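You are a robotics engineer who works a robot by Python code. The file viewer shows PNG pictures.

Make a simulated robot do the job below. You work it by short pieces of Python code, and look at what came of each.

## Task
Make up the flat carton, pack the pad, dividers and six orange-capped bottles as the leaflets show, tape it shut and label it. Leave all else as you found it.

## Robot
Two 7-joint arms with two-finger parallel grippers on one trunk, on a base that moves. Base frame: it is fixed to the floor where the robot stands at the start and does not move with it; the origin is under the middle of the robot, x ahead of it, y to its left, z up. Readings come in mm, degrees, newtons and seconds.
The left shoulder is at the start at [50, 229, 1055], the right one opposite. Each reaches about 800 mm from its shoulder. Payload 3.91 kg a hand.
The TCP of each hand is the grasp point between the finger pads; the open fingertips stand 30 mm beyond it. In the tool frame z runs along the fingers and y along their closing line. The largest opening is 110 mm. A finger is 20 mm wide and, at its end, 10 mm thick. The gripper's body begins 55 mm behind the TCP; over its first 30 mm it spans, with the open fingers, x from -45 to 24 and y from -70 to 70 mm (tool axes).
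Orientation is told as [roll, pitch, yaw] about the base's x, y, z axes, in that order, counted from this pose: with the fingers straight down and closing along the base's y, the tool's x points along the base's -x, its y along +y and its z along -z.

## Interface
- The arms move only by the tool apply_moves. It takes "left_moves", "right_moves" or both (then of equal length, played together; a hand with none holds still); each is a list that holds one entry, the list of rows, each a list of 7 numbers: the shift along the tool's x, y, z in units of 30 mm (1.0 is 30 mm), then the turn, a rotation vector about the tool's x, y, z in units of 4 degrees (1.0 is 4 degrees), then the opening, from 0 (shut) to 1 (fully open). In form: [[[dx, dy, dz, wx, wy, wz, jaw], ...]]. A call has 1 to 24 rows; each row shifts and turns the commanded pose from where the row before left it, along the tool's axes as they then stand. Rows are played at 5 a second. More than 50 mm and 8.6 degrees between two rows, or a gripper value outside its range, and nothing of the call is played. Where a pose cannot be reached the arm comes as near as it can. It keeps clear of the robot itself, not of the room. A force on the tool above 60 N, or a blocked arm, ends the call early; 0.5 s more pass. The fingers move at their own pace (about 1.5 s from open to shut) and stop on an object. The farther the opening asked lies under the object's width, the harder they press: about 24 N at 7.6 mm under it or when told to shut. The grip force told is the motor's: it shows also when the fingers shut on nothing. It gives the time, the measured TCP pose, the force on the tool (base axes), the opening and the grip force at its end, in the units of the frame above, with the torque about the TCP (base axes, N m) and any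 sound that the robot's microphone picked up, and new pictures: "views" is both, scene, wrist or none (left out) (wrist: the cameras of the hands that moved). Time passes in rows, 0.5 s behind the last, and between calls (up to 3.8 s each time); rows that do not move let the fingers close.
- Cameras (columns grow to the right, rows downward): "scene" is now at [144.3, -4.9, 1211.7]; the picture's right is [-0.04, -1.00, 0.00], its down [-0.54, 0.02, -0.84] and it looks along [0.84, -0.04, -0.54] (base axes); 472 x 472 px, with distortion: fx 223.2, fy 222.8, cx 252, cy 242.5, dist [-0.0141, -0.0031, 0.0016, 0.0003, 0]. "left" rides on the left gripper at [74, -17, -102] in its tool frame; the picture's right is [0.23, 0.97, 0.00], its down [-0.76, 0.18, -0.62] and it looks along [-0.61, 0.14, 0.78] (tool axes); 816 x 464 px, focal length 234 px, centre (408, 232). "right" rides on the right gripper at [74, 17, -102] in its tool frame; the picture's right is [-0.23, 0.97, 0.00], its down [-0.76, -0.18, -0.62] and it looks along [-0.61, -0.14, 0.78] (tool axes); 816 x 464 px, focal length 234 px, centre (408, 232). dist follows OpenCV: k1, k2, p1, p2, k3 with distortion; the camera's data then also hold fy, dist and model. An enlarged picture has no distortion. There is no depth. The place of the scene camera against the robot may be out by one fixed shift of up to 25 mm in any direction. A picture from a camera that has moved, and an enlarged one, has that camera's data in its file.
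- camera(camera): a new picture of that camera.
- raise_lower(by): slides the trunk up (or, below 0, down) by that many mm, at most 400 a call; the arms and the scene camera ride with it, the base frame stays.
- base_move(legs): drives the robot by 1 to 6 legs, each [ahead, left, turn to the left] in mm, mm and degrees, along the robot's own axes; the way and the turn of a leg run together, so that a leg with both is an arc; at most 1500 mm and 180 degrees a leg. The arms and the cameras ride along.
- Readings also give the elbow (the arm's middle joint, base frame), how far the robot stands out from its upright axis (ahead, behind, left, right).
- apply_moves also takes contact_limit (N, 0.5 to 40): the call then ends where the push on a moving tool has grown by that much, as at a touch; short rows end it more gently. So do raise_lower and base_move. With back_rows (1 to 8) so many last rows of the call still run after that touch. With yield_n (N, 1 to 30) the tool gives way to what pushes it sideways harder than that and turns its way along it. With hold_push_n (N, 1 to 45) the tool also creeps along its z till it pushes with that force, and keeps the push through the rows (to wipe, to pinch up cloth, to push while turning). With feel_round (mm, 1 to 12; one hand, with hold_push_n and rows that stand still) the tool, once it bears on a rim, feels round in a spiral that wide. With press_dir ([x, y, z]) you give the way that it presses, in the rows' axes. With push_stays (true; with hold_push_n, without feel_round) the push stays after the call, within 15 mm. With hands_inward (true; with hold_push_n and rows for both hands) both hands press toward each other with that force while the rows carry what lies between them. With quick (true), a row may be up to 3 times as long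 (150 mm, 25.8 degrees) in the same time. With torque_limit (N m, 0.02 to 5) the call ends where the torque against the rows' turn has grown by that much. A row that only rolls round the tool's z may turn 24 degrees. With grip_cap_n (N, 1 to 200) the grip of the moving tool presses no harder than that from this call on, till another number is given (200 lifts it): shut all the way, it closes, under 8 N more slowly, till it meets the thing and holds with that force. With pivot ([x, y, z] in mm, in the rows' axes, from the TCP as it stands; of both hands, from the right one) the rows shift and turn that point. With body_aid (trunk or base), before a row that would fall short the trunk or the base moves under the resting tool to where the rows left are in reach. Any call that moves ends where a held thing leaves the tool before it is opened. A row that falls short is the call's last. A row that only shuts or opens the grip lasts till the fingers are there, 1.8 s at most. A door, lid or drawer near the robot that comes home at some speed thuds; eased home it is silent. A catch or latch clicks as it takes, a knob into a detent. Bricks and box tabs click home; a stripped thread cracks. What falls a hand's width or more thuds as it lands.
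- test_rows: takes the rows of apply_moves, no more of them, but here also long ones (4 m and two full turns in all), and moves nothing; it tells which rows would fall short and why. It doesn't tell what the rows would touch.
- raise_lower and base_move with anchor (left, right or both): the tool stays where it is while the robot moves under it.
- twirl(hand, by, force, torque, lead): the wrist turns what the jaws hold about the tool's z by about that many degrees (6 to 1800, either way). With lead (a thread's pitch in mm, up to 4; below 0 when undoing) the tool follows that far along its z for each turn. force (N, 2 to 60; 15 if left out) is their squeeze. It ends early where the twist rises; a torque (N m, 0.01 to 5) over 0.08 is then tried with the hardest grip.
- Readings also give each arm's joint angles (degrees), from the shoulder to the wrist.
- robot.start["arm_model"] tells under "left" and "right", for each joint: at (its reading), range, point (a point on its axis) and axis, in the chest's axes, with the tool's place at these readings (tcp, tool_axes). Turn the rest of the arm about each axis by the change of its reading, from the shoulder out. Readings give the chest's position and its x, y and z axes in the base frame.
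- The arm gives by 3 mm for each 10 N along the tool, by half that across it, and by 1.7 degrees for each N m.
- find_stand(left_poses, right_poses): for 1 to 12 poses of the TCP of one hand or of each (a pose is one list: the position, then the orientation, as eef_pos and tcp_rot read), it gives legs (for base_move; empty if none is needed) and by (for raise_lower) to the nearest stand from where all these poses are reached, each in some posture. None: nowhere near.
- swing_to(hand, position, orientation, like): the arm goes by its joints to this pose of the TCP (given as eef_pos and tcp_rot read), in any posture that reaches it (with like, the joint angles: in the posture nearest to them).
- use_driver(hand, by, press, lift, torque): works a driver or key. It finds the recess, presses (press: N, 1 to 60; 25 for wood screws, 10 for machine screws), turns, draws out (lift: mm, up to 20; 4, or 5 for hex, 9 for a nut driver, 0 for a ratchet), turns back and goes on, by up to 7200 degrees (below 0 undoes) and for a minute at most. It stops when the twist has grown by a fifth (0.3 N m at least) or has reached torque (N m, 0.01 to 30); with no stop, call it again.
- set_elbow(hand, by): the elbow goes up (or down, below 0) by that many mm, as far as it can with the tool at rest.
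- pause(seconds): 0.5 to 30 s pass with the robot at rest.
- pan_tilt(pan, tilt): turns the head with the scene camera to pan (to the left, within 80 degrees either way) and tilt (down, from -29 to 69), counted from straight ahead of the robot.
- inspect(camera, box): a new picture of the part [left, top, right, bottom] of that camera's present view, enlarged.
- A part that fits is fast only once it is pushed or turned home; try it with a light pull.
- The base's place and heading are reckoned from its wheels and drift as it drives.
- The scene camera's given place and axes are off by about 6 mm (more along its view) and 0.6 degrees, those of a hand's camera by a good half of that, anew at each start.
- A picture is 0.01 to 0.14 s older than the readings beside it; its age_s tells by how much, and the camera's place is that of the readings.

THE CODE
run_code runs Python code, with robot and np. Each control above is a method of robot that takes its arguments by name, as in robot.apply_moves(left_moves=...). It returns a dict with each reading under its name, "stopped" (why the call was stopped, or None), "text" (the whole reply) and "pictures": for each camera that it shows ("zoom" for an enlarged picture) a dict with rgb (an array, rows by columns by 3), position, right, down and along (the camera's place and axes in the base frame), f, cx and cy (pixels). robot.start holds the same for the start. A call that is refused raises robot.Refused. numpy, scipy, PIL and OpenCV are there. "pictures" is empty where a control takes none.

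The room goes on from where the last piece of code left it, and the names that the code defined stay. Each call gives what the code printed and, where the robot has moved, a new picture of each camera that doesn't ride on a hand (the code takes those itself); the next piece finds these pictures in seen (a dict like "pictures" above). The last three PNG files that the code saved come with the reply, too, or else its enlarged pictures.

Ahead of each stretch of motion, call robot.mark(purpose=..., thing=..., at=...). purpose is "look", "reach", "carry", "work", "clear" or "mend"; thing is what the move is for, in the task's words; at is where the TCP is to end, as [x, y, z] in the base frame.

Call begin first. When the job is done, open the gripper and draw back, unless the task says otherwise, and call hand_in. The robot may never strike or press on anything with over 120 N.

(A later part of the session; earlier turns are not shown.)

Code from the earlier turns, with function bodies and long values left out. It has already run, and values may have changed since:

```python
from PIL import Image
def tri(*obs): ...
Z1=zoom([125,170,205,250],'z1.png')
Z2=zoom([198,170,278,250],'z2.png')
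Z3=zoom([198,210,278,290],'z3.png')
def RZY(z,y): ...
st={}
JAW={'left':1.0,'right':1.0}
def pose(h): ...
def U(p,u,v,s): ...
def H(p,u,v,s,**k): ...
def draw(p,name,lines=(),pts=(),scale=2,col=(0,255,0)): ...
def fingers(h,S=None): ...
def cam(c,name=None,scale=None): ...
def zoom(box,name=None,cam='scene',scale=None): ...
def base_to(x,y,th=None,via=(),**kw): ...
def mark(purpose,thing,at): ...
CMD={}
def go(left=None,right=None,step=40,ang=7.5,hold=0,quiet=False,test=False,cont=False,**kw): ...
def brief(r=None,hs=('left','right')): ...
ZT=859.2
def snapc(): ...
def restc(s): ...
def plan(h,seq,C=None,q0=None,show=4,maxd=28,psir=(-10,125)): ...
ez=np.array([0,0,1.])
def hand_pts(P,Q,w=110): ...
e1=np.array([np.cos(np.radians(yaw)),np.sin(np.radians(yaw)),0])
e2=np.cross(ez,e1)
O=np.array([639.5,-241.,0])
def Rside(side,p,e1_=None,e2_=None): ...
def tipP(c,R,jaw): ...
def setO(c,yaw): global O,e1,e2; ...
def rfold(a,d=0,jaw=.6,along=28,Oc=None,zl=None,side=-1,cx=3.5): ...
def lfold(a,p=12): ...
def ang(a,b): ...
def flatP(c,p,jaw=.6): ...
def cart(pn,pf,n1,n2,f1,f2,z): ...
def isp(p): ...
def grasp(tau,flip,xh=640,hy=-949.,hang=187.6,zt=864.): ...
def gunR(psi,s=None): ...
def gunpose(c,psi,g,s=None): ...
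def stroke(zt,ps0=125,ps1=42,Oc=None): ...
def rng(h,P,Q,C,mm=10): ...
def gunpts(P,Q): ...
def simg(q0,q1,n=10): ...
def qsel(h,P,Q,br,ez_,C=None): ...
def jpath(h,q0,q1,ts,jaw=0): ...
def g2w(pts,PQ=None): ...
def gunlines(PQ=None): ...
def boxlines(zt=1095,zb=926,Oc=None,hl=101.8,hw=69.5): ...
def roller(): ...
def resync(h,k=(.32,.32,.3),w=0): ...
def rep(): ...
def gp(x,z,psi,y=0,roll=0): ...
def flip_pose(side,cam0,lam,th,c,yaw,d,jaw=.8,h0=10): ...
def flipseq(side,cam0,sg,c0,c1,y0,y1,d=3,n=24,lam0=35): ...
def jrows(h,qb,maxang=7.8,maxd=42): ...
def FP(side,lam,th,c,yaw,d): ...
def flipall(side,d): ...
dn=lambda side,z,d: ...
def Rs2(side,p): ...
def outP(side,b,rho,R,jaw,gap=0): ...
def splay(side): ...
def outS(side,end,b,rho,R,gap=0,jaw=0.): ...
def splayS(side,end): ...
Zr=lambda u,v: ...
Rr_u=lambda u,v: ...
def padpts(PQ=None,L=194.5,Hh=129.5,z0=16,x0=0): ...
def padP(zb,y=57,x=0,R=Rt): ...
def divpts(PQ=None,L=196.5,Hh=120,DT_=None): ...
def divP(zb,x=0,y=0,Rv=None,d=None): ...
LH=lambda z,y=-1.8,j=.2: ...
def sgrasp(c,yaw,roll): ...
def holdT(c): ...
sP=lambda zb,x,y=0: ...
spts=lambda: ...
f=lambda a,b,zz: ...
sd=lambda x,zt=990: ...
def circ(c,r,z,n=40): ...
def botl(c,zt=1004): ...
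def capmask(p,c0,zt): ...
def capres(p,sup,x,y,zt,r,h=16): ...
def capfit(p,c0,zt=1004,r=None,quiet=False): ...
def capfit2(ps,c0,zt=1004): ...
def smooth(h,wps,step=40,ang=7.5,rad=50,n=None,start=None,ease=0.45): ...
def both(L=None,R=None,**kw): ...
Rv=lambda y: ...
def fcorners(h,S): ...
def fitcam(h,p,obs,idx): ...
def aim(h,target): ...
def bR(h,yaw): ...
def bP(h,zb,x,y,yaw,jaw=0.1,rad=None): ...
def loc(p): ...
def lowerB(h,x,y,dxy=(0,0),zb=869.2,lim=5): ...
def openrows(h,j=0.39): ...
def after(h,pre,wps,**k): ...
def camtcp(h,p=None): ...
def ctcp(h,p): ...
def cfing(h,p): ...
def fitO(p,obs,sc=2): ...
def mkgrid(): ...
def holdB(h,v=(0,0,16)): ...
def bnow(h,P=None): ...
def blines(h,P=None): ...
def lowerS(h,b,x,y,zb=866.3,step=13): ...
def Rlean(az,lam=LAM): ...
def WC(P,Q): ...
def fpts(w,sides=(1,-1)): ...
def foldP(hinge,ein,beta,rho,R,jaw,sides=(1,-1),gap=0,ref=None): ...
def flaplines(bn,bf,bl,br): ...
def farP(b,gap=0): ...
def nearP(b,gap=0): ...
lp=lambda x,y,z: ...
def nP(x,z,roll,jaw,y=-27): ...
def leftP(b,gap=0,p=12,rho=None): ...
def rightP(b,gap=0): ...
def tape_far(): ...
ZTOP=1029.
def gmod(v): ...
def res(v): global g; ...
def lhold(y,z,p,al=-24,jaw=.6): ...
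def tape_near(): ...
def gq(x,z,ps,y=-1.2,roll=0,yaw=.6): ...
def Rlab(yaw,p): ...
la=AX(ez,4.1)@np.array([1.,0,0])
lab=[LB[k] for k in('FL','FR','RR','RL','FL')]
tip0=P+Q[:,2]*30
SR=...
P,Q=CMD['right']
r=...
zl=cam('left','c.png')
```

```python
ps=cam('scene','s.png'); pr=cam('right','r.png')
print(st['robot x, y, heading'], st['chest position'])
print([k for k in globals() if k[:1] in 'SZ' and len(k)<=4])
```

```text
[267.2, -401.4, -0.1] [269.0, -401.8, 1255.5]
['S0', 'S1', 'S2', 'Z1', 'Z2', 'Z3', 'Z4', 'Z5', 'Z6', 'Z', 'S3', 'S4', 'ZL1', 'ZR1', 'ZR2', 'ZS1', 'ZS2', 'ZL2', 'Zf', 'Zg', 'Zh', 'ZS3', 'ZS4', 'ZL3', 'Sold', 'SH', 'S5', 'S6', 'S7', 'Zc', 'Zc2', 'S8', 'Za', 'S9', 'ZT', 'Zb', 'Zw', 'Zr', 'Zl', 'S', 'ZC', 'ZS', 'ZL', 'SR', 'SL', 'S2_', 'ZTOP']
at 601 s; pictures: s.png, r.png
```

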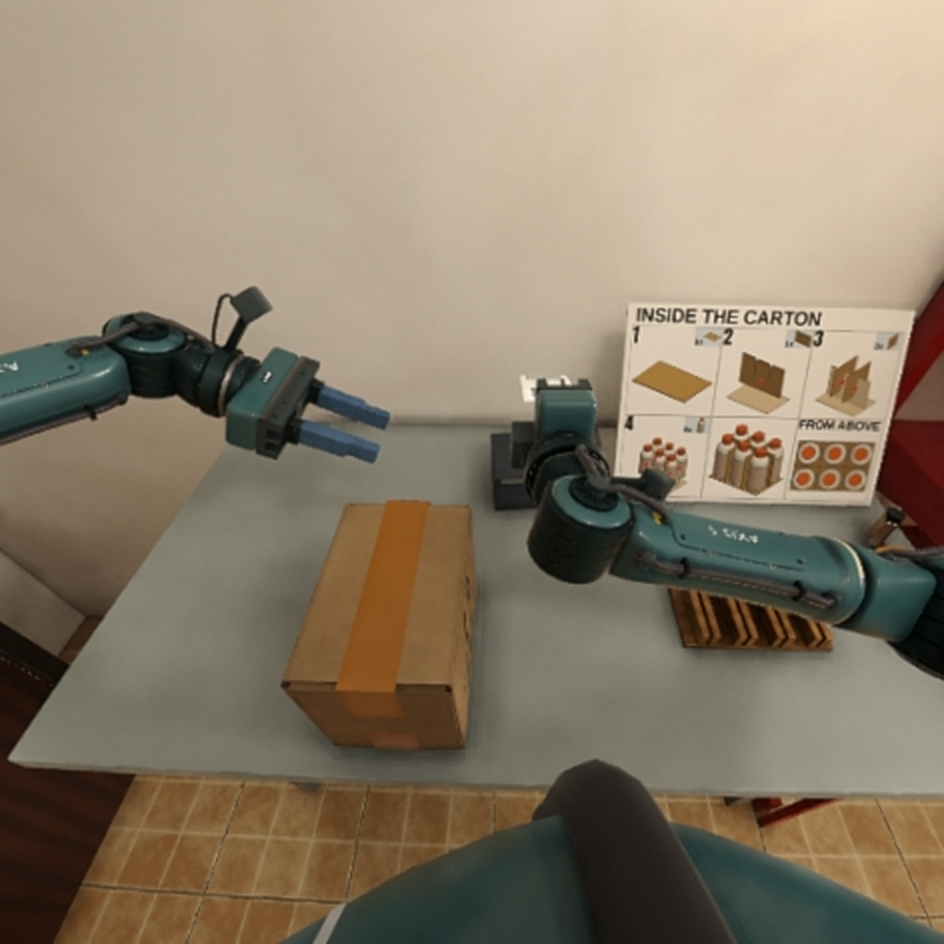

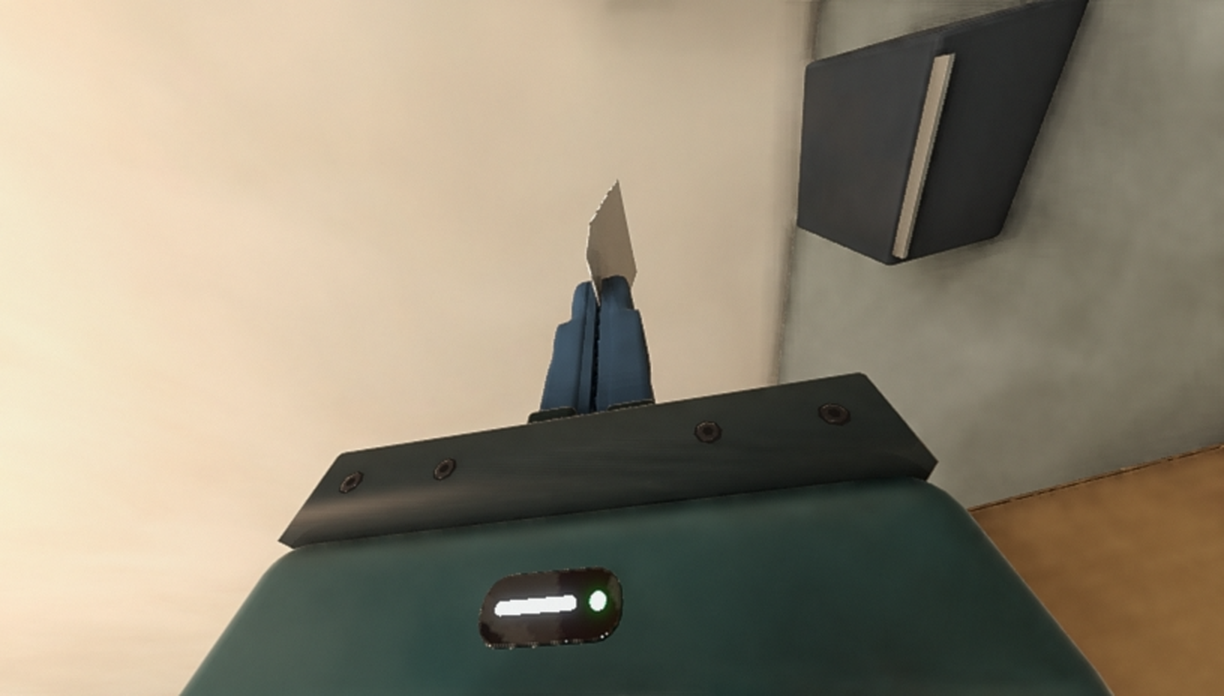

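```python
for k in ['Z1','Z2','Z3','Z4','Z5','Z6']:
    v=globals()[k]
    print(k,type(v), v['rgb'].shape if isinstance(v,dict) and 'rgb' in v else None)
Image.fromarray(Z1['rgb']).save('a.png'); Image.fromarray(Z2['rgb']).save('b.png'); Image.fromarray(Z3['rgb']).save('c.png')
```

```text
Z1 <class 'dict'> (472, 472, 3)
Z2 <class 'dict'> (472, 472, 3)
Z3 <class 'dict'> (472, 472, 3)
Z4 <class 'dict'> (472, 472, 3)
Z5 <class 'dict'> (472, 472, 3)
Z6 <class 'dict'> (472, 472, 3)
at 601 s; pictures: a.png, b.png, c.png
```

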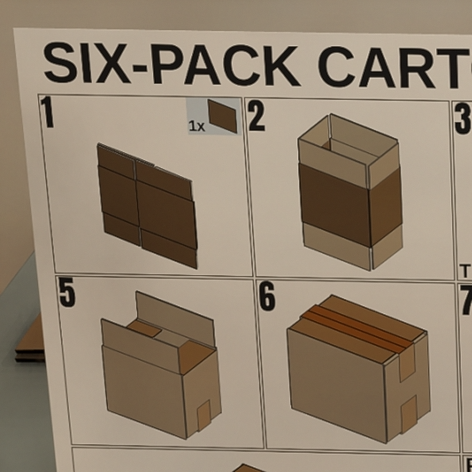

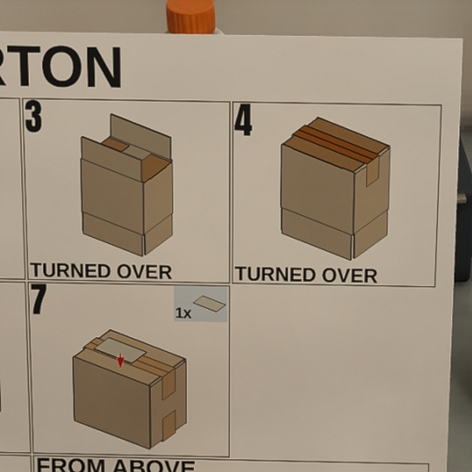

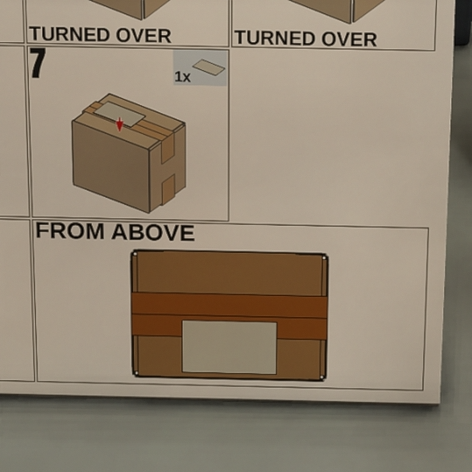

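```python
import linecache
cz=st['chest position'][2]
for bx,by in [(119,-322),(140,-322),(100,-322),(130,-350)]:
    C=(bx+2,by,cz,0); d=np.array([bx-267.2,by+401.4,0])
    print('== base',bx,by)
    RL=Rlab(-1.4,11)
    pR,RR=pose('right'); pL,RLf=pose('left')
    seq=smooth('right',[tipP(lp(-24,-35,1100),RL,0),tipP(lp(-24,-35,1062),RL,0),tipP(lp(-31,-35,1042),RL,0),tipP(lp(-110,-35,1060),RL,0)],start=(pR+d,RR),step=20,rad=5)
    m,path=plan('right',seq,C,q0=st['right_joint angles'],show=0); print('right',round(m), np.round(path[-1][0]) if path else None, np.round(path[-1][3]) if path else None)
    for p in (90,75,60):
        Rp=Rside(1,p)
        seq=smooth('left',[tipP(lp(42,-35,1070),Rp,0),tipP(lp(42,-35,1029),Rp,0),tipP(lp(-42,-35,1029),Rp,0)],start=(pL+d,RLf),step=20,rad=5)
        m,path=plan('left',seq,C,q0=st['left_joint angles'],show=0); print(' left',p,round(m), np.round(path[-1][0]) if path else None)
    for pp in (10,20,30,45):
        Rp=RZY(e1*np.cos(np.radians(pp))-ez*np.sin(np.radians(pp)),-e2)
        if Rp[2,0]<0: Rp=RZY(Rp[:,2],e2)
        seq=[tipP(lp(x,0,925),Rp,.6) for x in np.linspace(-115,160,12)]
        m,path=plan('right',seq,C,show=0); print(' push',pp,round(m), (np.round(path[0][0]),np.round(path[-1][0])) if path else None)
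```

```text
== base 119 -322
right 21 [ 21.   7. -74. 123. -54. -93. -30.] [ 313. -301. 1102.]
 left 90 27 [  99.   14. -104.   85.  -80.   80.  -22.]
 left 75 37 [ 95.  24. -99.  91. -79.  69. -26.]
 left 60 45 [ 88.  33. -94.  95. -76.  60. -34.]
 push 10 17 (array([ 18.,   6., -83.,  98., -61., -86., -95.]), array([ 53.,  -6., -86.,  46., -34., -57., -74.]))
 push 20 19 (array([  17.,    5.,  -78.,  103.,  -51.,  -87., -103.]), array([ 58.,  -4., -88.,  52., -15., -57., -84.]))
 push 30 19 (array([  16.,    3.,  -72.,  107.,  -41.,  -90., -111.]), array([ 61.,  -4., -86.,  53.,   1., -58., -94.]))
 push 45 17 (array([  80.,   -1., -116.,  109.,   32.,  -93.,  -56.]), array([  70.,   -6.,  -90.,   47.,   30.,  -57., -107.]))
== base 140 -322
right 19 [ 20.   7. -77. 125. -56. -96. -30.] [ 313. -301. 1102.]
 left 90 30 [ 102.   14. -107.   90.  -78.   77.  -19.]
 left 75 40 [ 95.  25. -99.  96. -81.  69. -22.]
 left 60 44 [ 88.  34. -94. 100. -78.  59. -30.]
 push 10 20 (array([ 14.,   6., -83., 100., -65., -86., -96.]), array([ 52.,  -3., -87.,  54., -33., -61., -75.]))
 push 20 22 (array([  13.,    5.,  -78.,  105.,  -55.,  -87., -104.]), array([ 55.,  -1., -85.,  59., -18., -61., -86.]))
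 push 30 22 (array([  12.,    3.,  -73.,  109.,  -45.,  -90., -113.]), array([ 60.,  -1., -86.,  60.,  -0., -62., -93.]))
 push 45 19 (array([  80.,   -3., -117.,  111.,   32.,  -96.,  -53.]), array([  69.,   -2.,  -90.,   56.,   27.,  -62., -103.]))
== base 100 -322
right 23 [ 21.   7. -71. 121. -52. -91. -30.] [ 313. -301. 1102.]
 left 90 24 [  99.   12. -104.   79.  -79.   80.  -26.]
 left 75 34 [ 95.  22. -99.  86. -78.  70. -30.]
 left 60 42 [ 88.  31. -94.  89. -74.  61. -38.]
 push 10 13 (array([ 22.,   6., -83.,  96., -57., -86., -93.]), array([ 55., -10., -89.,  37., -32., -53., -70.]))
 push 20 16 (array([  21.,    5.,  -78.,  102.,  -47.,  -87., -102.]), array([ 59.,  -7., -87.,  44., -15., -53., -83.]))
 push 30 17 (array([  20.,    4.,  -73.,  105.,  -37.,  -89., -110.]), array([ 64.,  -6., -89.,  45.,   4., -53., -93.]))
 push 45 13 (array([  77.,    1., -113.,  106.,   30.,  -92.,  -62.]), array([  70.,  -10.,  -89.,   37.,   32.,  -53., -111.]))
== base 130 -350
right 23 [ 15.   0. -73. 119. -60. -90. -33.] [ 313. -301. 1102.]
 left 90 33 [ 103.   18. -109.   91.  -77.   76.  -22.]
 left 75 42 [  96.   29. -100.   96.  -79.   69.  -27.]
 left 60 45 [ 89.  38. -95.  99. -75.  59. -36.]
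 push 10 12 (array([ 22.,   1., -88.,  94., -58., -91., -93.]), array([ 53., -11., -87.,  42., -34., -58., -73.]))
 push 20 15 (array([  21.,    1.,  -83.,   99.,  -49.,  -92., -100.]), array([ 57.,  -8., -88.,  48., -15., -59., -83.]))
 push 30 15 (array([  20.,   -0.,  -78.,  103.,  -39.,  -94., -107.]), array([ 61.,  -8., -86.,  50.,   0., -59., -93.]))
 push 45 13 (array([  74.,   -4., -111.,  105.,   29.,  -98.,  -61.]), array([  69.,  -10.,  -90.,   44.,   29.,  -58., -105.]))
at 601 s; pictures: none, as the robot has not moved
```

```python
mark('carry','label',tipP(lp(-31,-35,1042),Rlab(-1.4,11),0)[0])
sc=snapc(); r=base_to(125,-330,0); restc(sc)
ps=cam('scene'); draw(ps,'s.png',boxlines(ZTOP,ZT)+fingers('left')+fingers('right'),[],2)
pr=cam('right','r.png'); pl=cam('left')
draw(pl,'l.png',boxlines(ZTOP,ZT)+fingers('right'),[],1.5)
```

```text
left p [628.0, -155.5, 1112.1] rot [0.4, 64.7, 89.3] F [-0.2, -0.3, -0.1] M [0.02, 0.0, -0.03] w 43.8 g 0.1 elb [364, 148, 1248] q [88, 56, -99, 86, -24, 59, -87]
right p [649.7, -360.2, 1122.4] rot [-81.8, -0.1, 90.2] F [-0.6, -0.4, -0.8] M [0.04, 0.01, 0.0] w 0.1 g 24.2 elb [423, -656, 1092] q [56, 22, -76, 115, -20, -87, -13]
base [126.7, -331.6, 0.1] chest [125.0, -327.0, 1254.5]
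at 603 s; pictures: scene, s.png, r.png, l.png
```

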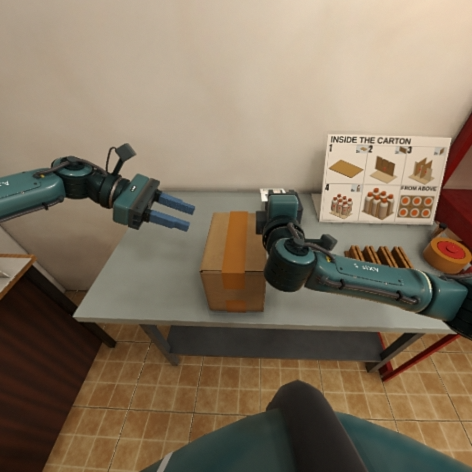

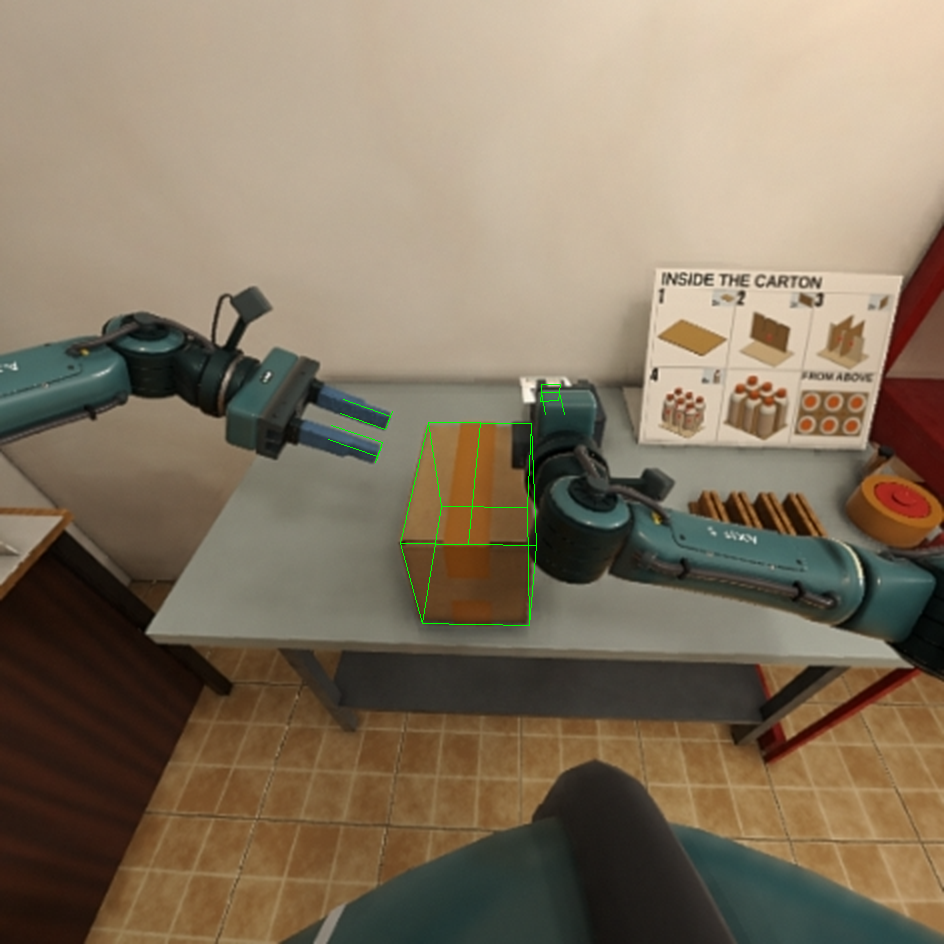

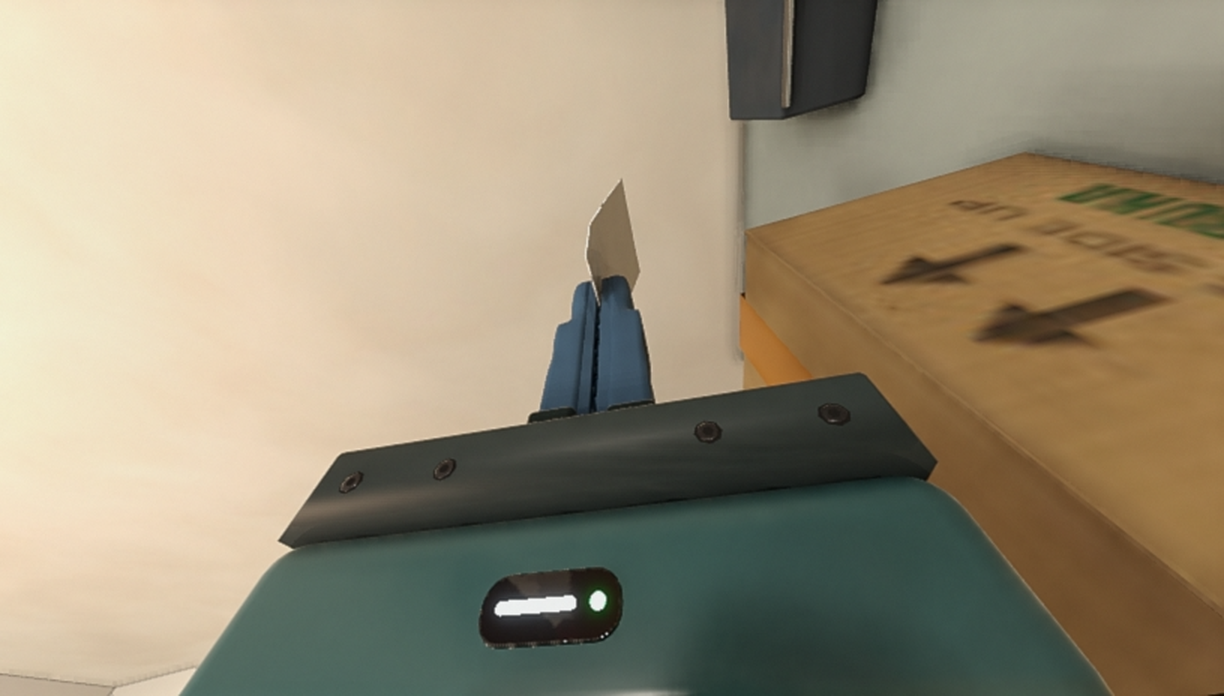

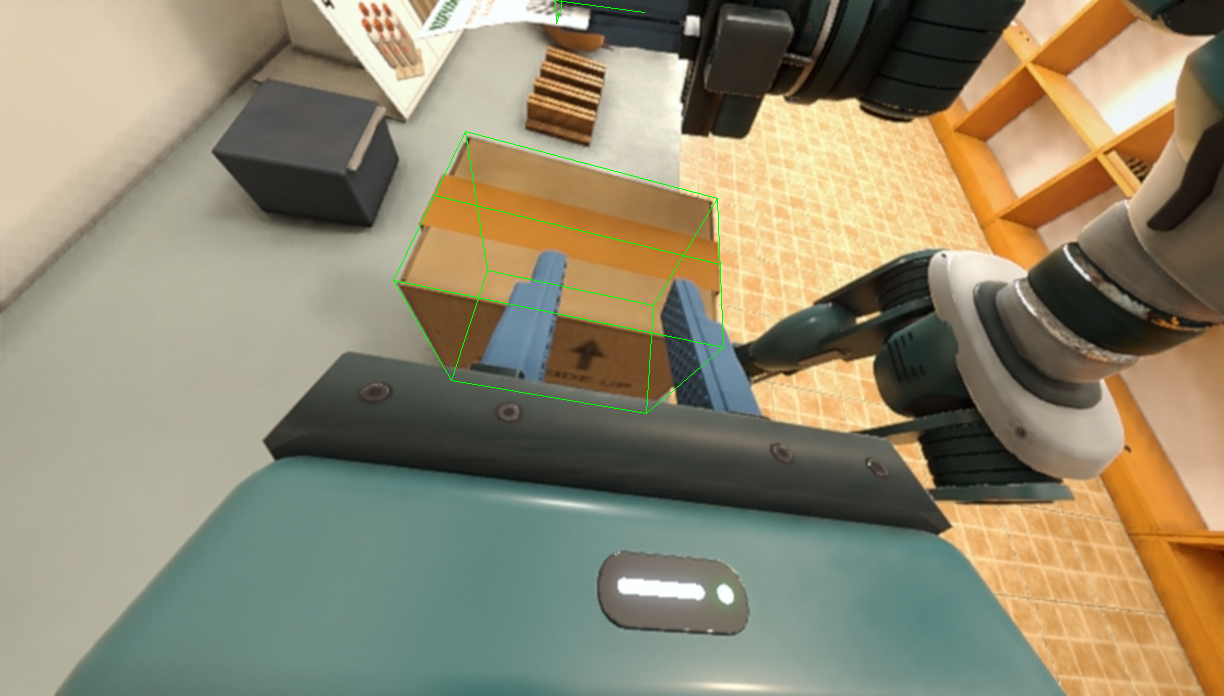

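```python
z1=zoom([180,195,290,325]); draw(z1,'z1.png',boxlines(ZTOP,ZT),[],2)
z2=zoom([245,60,505,260],cam='left'); draw(z2,'z2.png',boxlines(ZTOP,ZT),[],1.5)
print(z1['rgb'].shape,z2['rgb'].shape)
print(ctcp('right',pr),ctcp('left',pl),CMD['right'][0],CMD['left'][0])
```

```text
(472, 472, 3) (464, 816, 3)
[ 647.94 -358.93 1121.59] [ 627.3  -155.39 1110.02] [ 647.28 -356.5  1120.9 ] [ 626.89 -153.08 1110.8 ]
at 603 s; pictures: z1.png, z2.png
```

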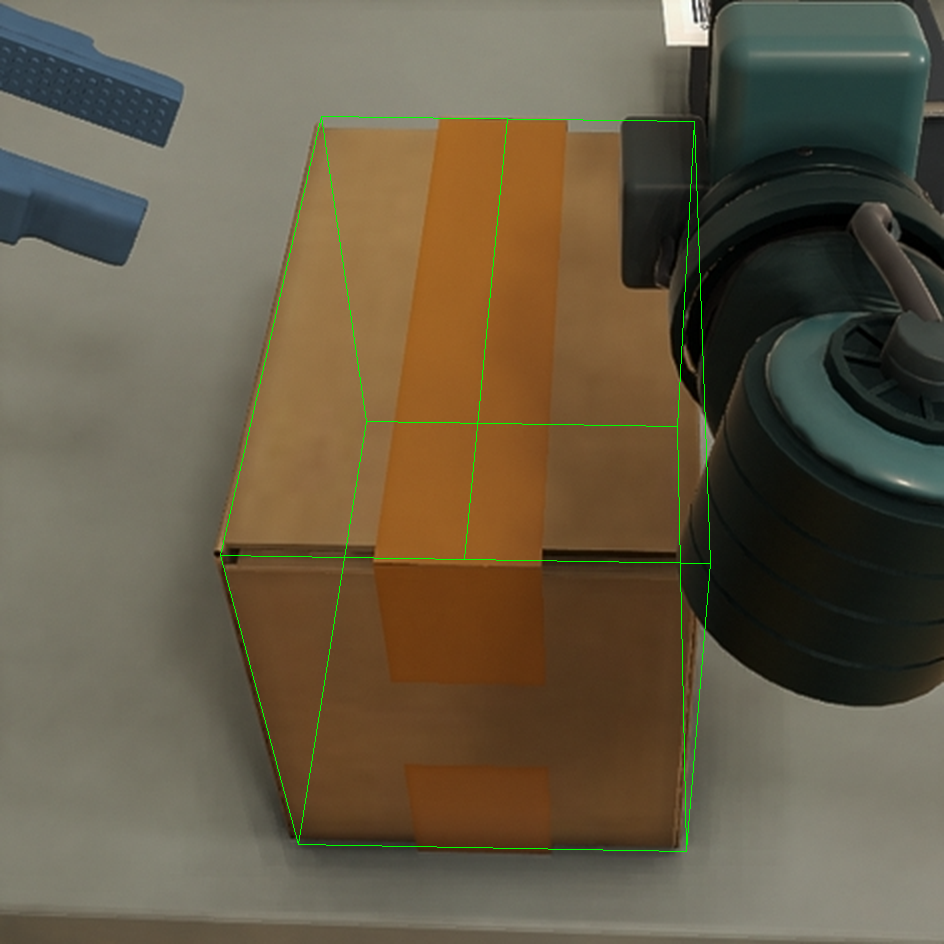

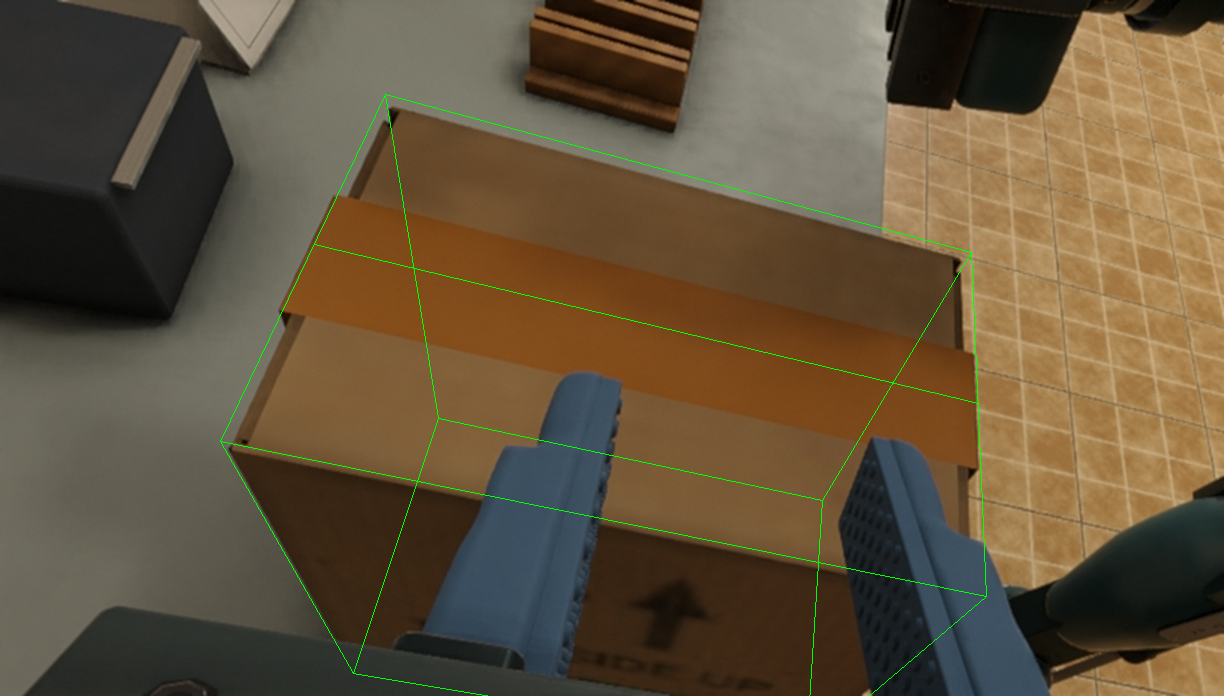

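```python
setO(O[:2]+np.array([-0.5,1.8]),-1.4)
CMD['right']=((ctcp('right',pr)+pose('right')[0])/2,pose('right')[1]); CMD['left']=((ctcp('left',pl)+pose('left')[0])/2,pose('left')[1])
RL=Rlab(-1.4,11); RV=Rside(1,90)
wR=[tipP(lp(-24,-35,1112),RL,0)+(25,),tipP(lp(-24,-35,1080),RL,0)]
wL=[tipP(lp(42,-15,1105),Rside(1,78),0)]
SL=smooth('left',wL,step=30,ang=7.5); SR=smooth('right',wR,step=18,n=len(SL)-1)
# clearance of the right body over the carton
for s in SR:
    P=np.array([loc(p) for p in hand_pts(s[0],s[1],0)]); inside=(np.abs(P[:,0])<110)&(np.abs(P[:,1])<78)
    print(np.round(loc(s[0]+s[1][:,2]*30)), 'min z over carton', P[inside,2].min().round() if inside.any() else None)
print(len(SL),len(SR))
mark('carry','label',tipP(lp(-31,-35,1042),RL,0)[0])
r=both(SL,SR)
ps=cam('scene'); pr=cam('right'); pl=cam('left')
tgt=[[lp(-50,-5,1029),lp(50,-5,1029),lp(50,-65,1029),lp(-50,-65,1029),lp(-50,-5,1029)]]
draw(pr,'r.png',tgt,[],1.5); draw(pl,'l.png',tgt+boxlines(ZTOP,ZT)[:1],[],1.5)
z1=zoom([180,165,300,285]); draw(z1,'z1.png',tgt,[],2)
```

```text
[  35.  -81. 1117.] min z over carton 1060.0
[  25.  -73. 1116.] min z over carton 1060.0
[  12.  -63. 1115.] min z over carton 1060.0
[  -1.  -53. 1114.] min z over carton 1060.0
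[ -13.  -44. 1111.] min z over carton 1058.0
[ -22.  -37. 1100.] min z over carton 1091.0
[ -24.  -35. 1087.] min z over carton 1077.0
[ -24.  -35. 1080.] min z over carton 1070.0
9 8
left p [681.4, -282.6, 1133.5] rot [0.2, 12.1, 88.9] F [-0.3, 0.2, -0.6] M [0.01, 0.0, -0.02] w 0.0 g 18.7 elb [461, -43, 1361] q [112, 13, -118, 67, -52, 72, -48]
right p [587.8, -308.5, 1086.6] rot [-79.2, -0.1, 88.9] F [0.1, -0.1, 0.0] M [0.0, 0.02, 0.01] w 0.1 g 24.0 elb [413, -598, 1062] q [50, 12, -82, 114, -28, -99, -12]
at 605 s; pictures: scene, r.png, l.png, z1.png
```

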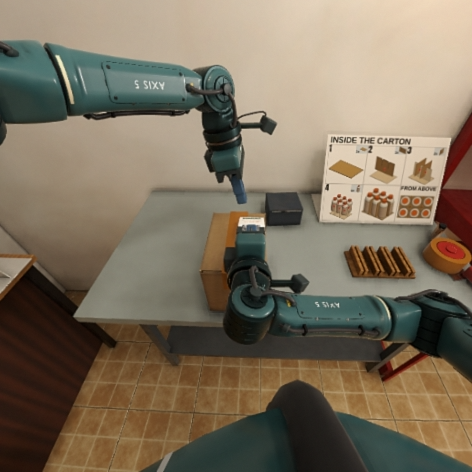

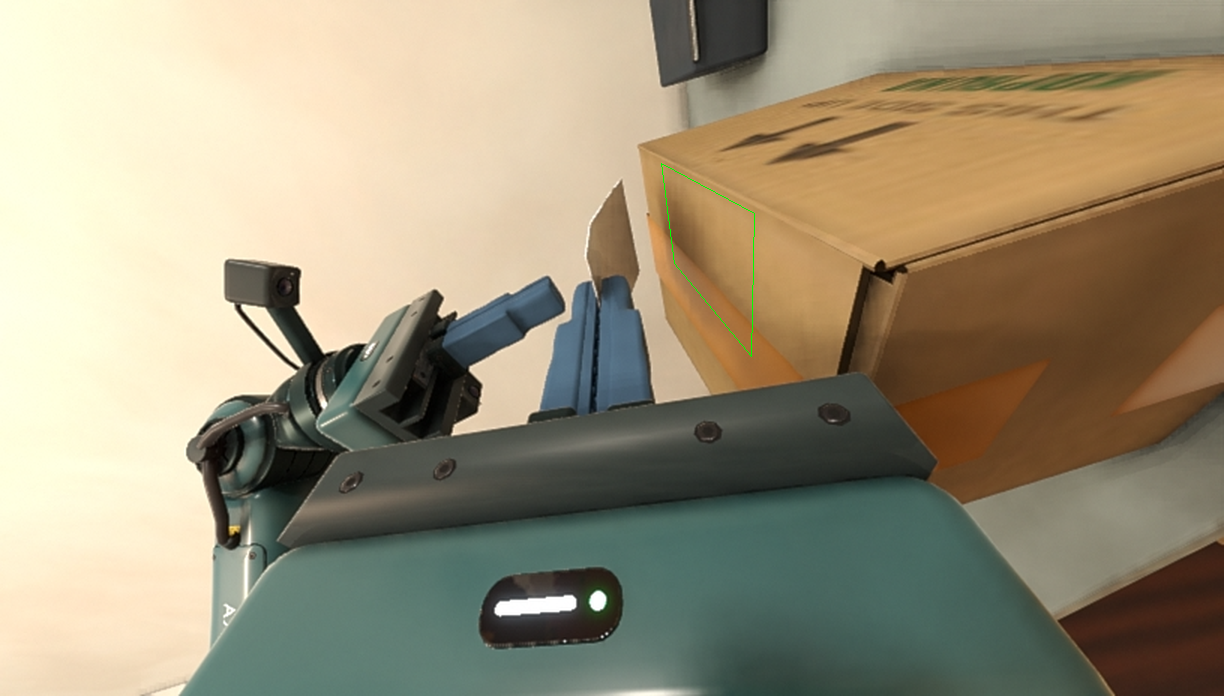

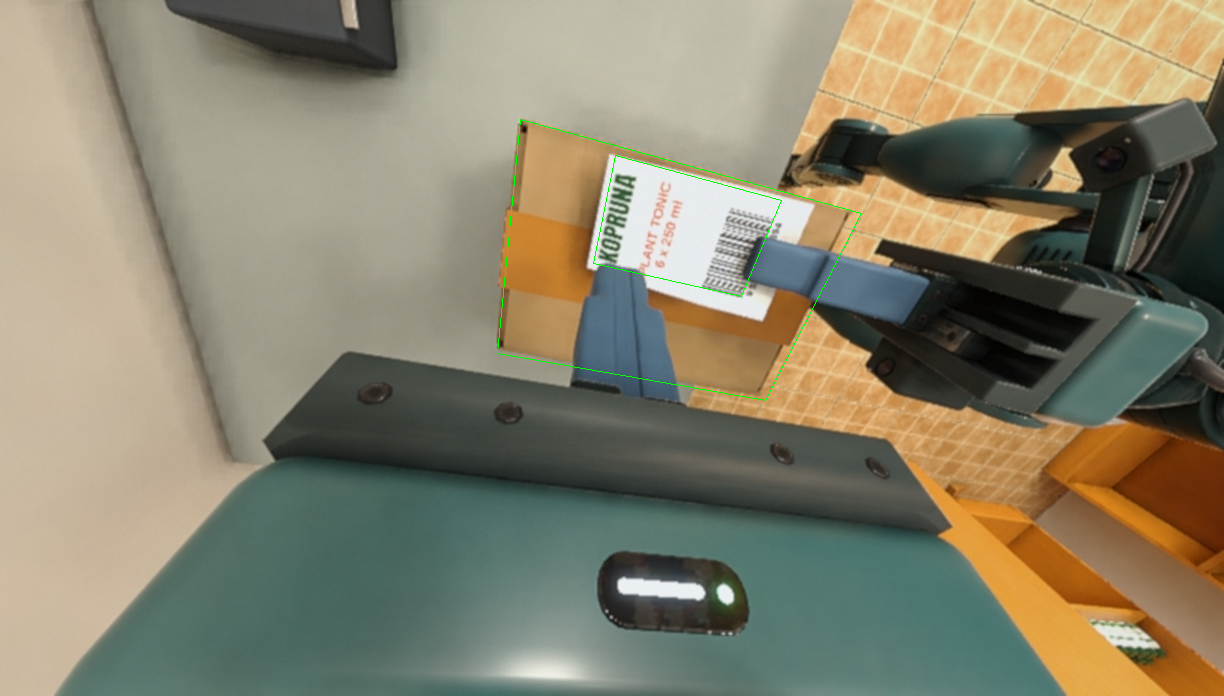

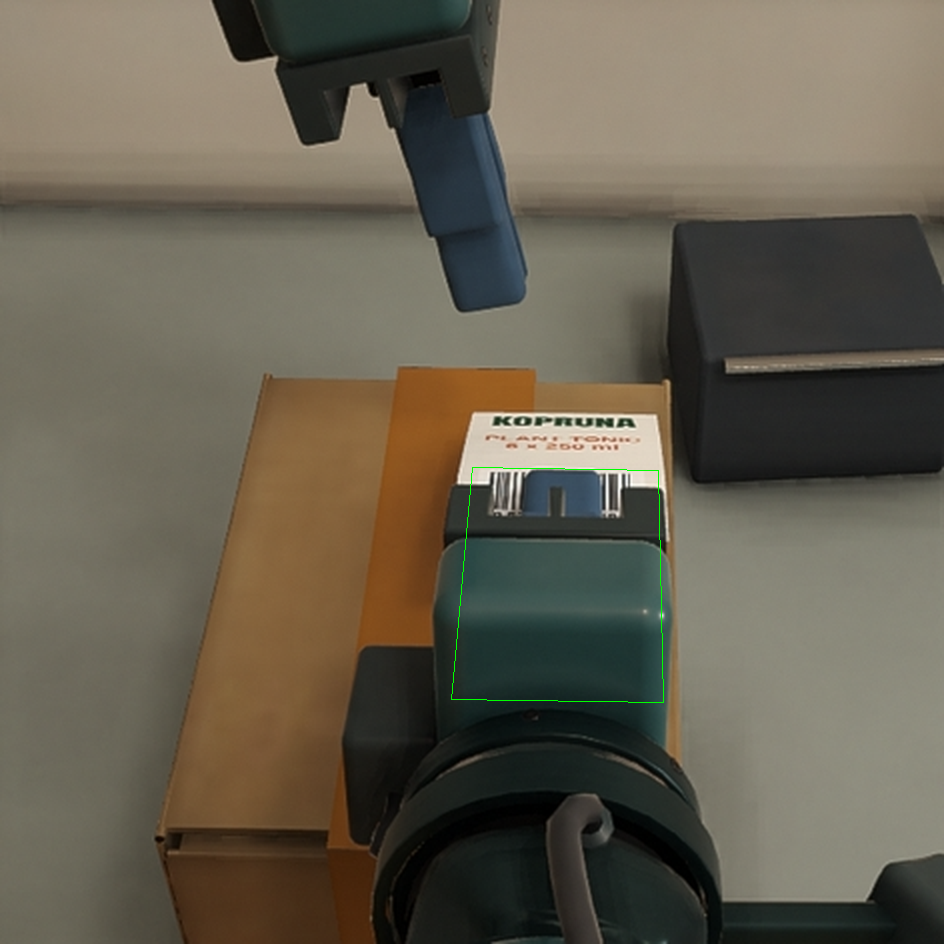

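```python
# far right, far left corners
fr=tri(U(pl,610,154,1.5),U(pr,621,180,1.5),U(z1,657,415,2)); fl=tri(U(pl,587,268,1.5),U(z1,472,412,2),U(pr,590,224,1.5))
def L_(t):
    t=t[0] if isinstance(t,tuple) else t
    return np.round(loc(np.array(t)),1)
print(fr,fl); print(L_(fr),L_(fl))
zn=pose('right')[0][2]-12*np.sin(np.radians(11))
print('near corners',L_(H(pl,814,203,1.5,z=zn)),L_(H(pl,765,320,1.5,z=zn)))
for uv in [(522,122),(853,211),(499,349),(760,394)]: print(L_(H(pl,*uv,1.5,z=1028)))
for uv in [(266,376),(667,381),(159,838)]: print(L_(H(z1,*uv,2,z=1028)))
print(loc(ctcp('right',pr)),loc(pose('right')[0]),loc(CMD['right'][0]))
print(loc(ctcp('left',pl)),loc(pose('left')[0]),loc(CMD['left'][0]))
```

```text
(array([ 691.28, -337.18, 1051.06]), [1.3, 1.7, 1.5]) (array([ 692.1 , -293.58, 1066.87]), [8.8, 18.9, 24.2])
[  53.1  -63.3 1051.1] [  52.9  -19.7 1066.9]
near corners [ -36.5  -64.9 1084.3] [ -38.5   -8.5 1084.3]
[ 101.2  -68.8 1028. ]
[ -96.3  -69.6 1028. ]
[ 101.1   66.7 1028. ]
[ -95.5   65.7 1028. ]
[  97.8   68.8 1028. ]
[  98.   -68.8 1028. ]
[ -99.7   69.  1028. ]
[ -51.9   -35.46 1085.99] [ -51.01  -37.16 1086.6 ] [ -53.45  -35.   1085.72]
[  42.41   -8.32 1133.12] [  41.93   -8.98 1133.5 ] [  42.     -8.76 1134.34]
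at 605 s; pictures: none, as the robot has not moved
```

```python
RL=Rlab(-2.6,11)
wR=[tipP(lp(-28,-33,1064),RL,0)+(3,),tipP(lp(-28.5,-33,1057),RL,0)+(3,),tipP(lp(-33,-33,1047),RL,0)+(3,),tipP(lp(-35,-33,1042.5),RL,0)]
SR=smooth('right',wR,step=6.5)
SL=smooth('left',[tipP(lp(38,-34,1070),RV,0)+(15,),tipP(lp(38,-34,1042),RV,0)],step=14,n=len(SR)+1)
print(len(SL),len(SR))
r=both(SL,SR)
ps=cam('scene'); pr=cam('right'); pl=cam('left')
draw(pr,'r.png',tgt,[],1.5); draw(pl,'l.png',tgt,[],1.5)
z1=zoom([180,185,300,305]); draw(z1,'z1.png',tgt,[],2)
print(loc(ctcp('right',pr)+RL[:,2]*30),loc(ctcp('left',pl)+RV[:,2]*30))
```

```text
9 8
left p [676.3, -308.1, 1072.0] rot [0.1, 0.1, 88.8] F [0.1, -0.7, -0.3] M [-0.03, 0.0, 0.01] w 0.0 g 18.7 elb [472, -105, 1345] q [109, 2, -125, 62, -55, 72, -43]
right p [574.9, -303.6, 1047.2] rot [-79.0, 0.0, 87.5] F [-0.5, -1.1, 0.3] M [-0.03, -0.01, 0.02] w 0.1 g 23.8 elb [401, -595, 1044] q [47, 11, -86, 111, -32, -100, -8]
[ -35.12  -32.38 1043.17] [  37.9   -34.79 1042.38]
at 608 s; pictures: scene, r.png, l.png, z1.png
```

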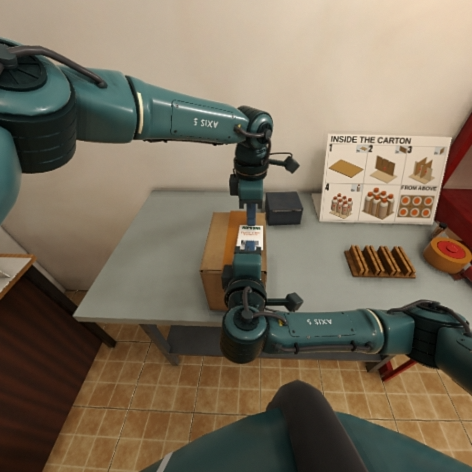

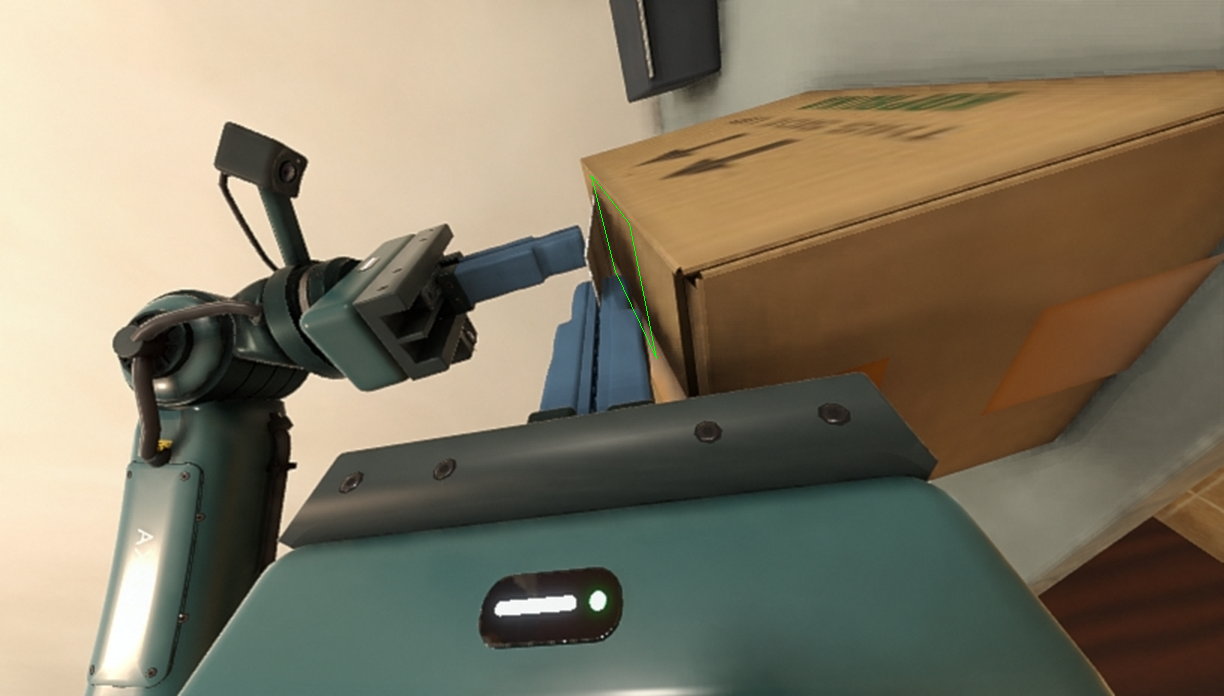

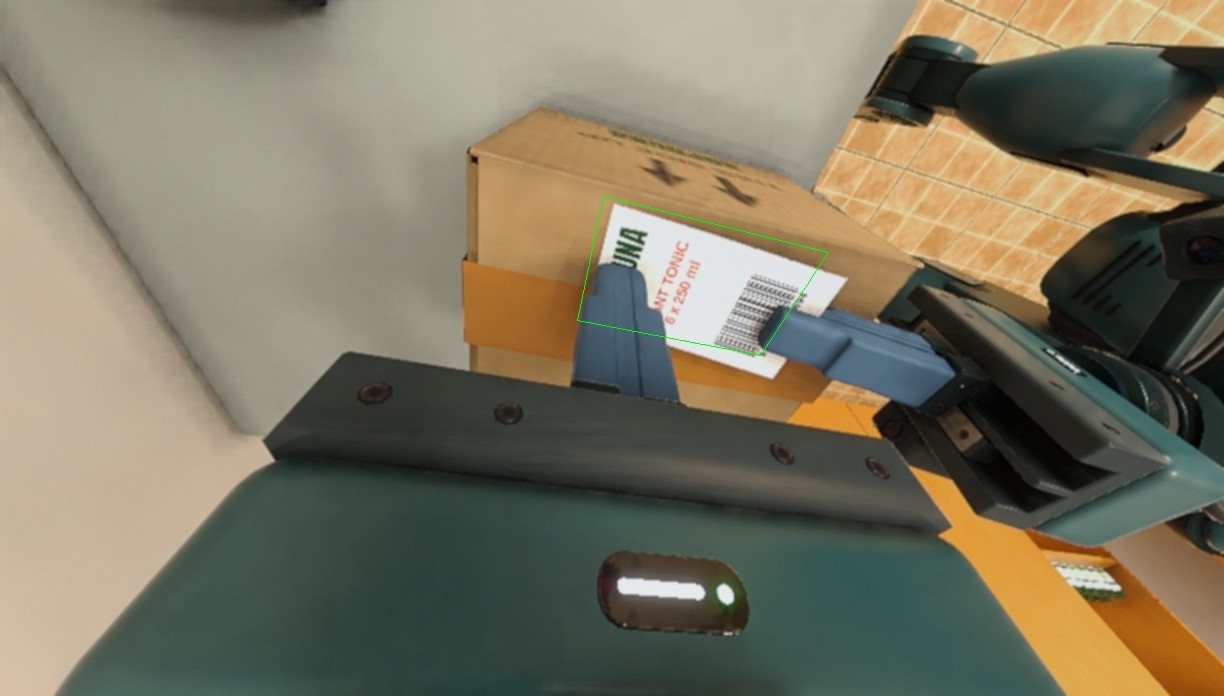

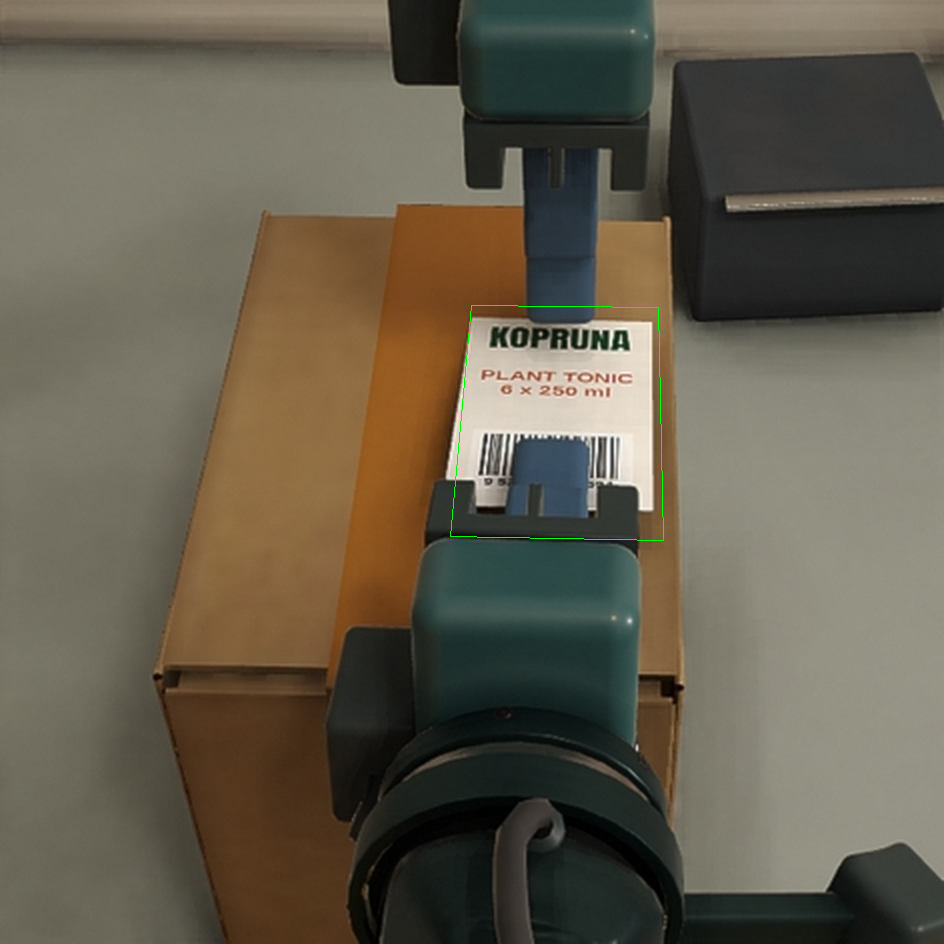

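```python
for uv in [(614,204)]: print(L_(H(pl,*uv,1.5,z=1029)))
for uv in [(847,278),(773,379)]: print(L_(H(pl,*uv,1.5,z=1045.5)))
for uv in [(473,318),(652,322)]: print(L_(H(z1,*uv,2,z=1029)))
mark('work','label',lp(35,-34,1057))
r=go(left=[tipP(lp(35,-34,1033),RV,0),tipP(lp(35,-34,1022),RV,0)],step=3.5,cont=True,contact_limit=7)
print(loc(pose('left')[0]+RV[:,2]*30)); brief(None,['right'])
pl=cam('left'); print(loc(ctcp('left',pl)+RV[:,2]*30), loc(CMD['left'][0]+RV[:,2]*30))
z1=zoom([200,205,290,295],'z1.png')
```

```text
[  45.4  -63.3 1029. ]
[ -51.7  -61.8 1045.5]
[ -51.5   -3.9 1045.5]
[  43.7   -5.8 1029. ]
[  43.   -62.9 1029. ]
STOPPED: stopped in row 7 (left hand): the force on the tool changed by as much as was asked; the commanded pose now li
left p [671.5, -306.6, 1058.4] rot [0.1, 0.1, 88.8] F [-0.6, -0.2, 0.7] M [0.02, -0.01, -0.02] w 0.0 g 18.8 elb [472, -102, 1338] q [108, 2, -125, 63, -56, 70, -42]
[  32.62  -33.21 1028.4 ]
right p [574.9, -303.5, 1047.2] rot [-79.0, 0.1, 87.5] F [0.3, -0.5, -0.6] M [-0.02, -0.01, -0.01] w 0.1 g 23.7 elb [401, -595, 1044] q [47, 11, -86, 111, -32, -100, -8]
[  35.37  -33.75 1030.38] [  32.71  -33.18 1028.19]
at 610 s; pictures: scene, z1.png
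```

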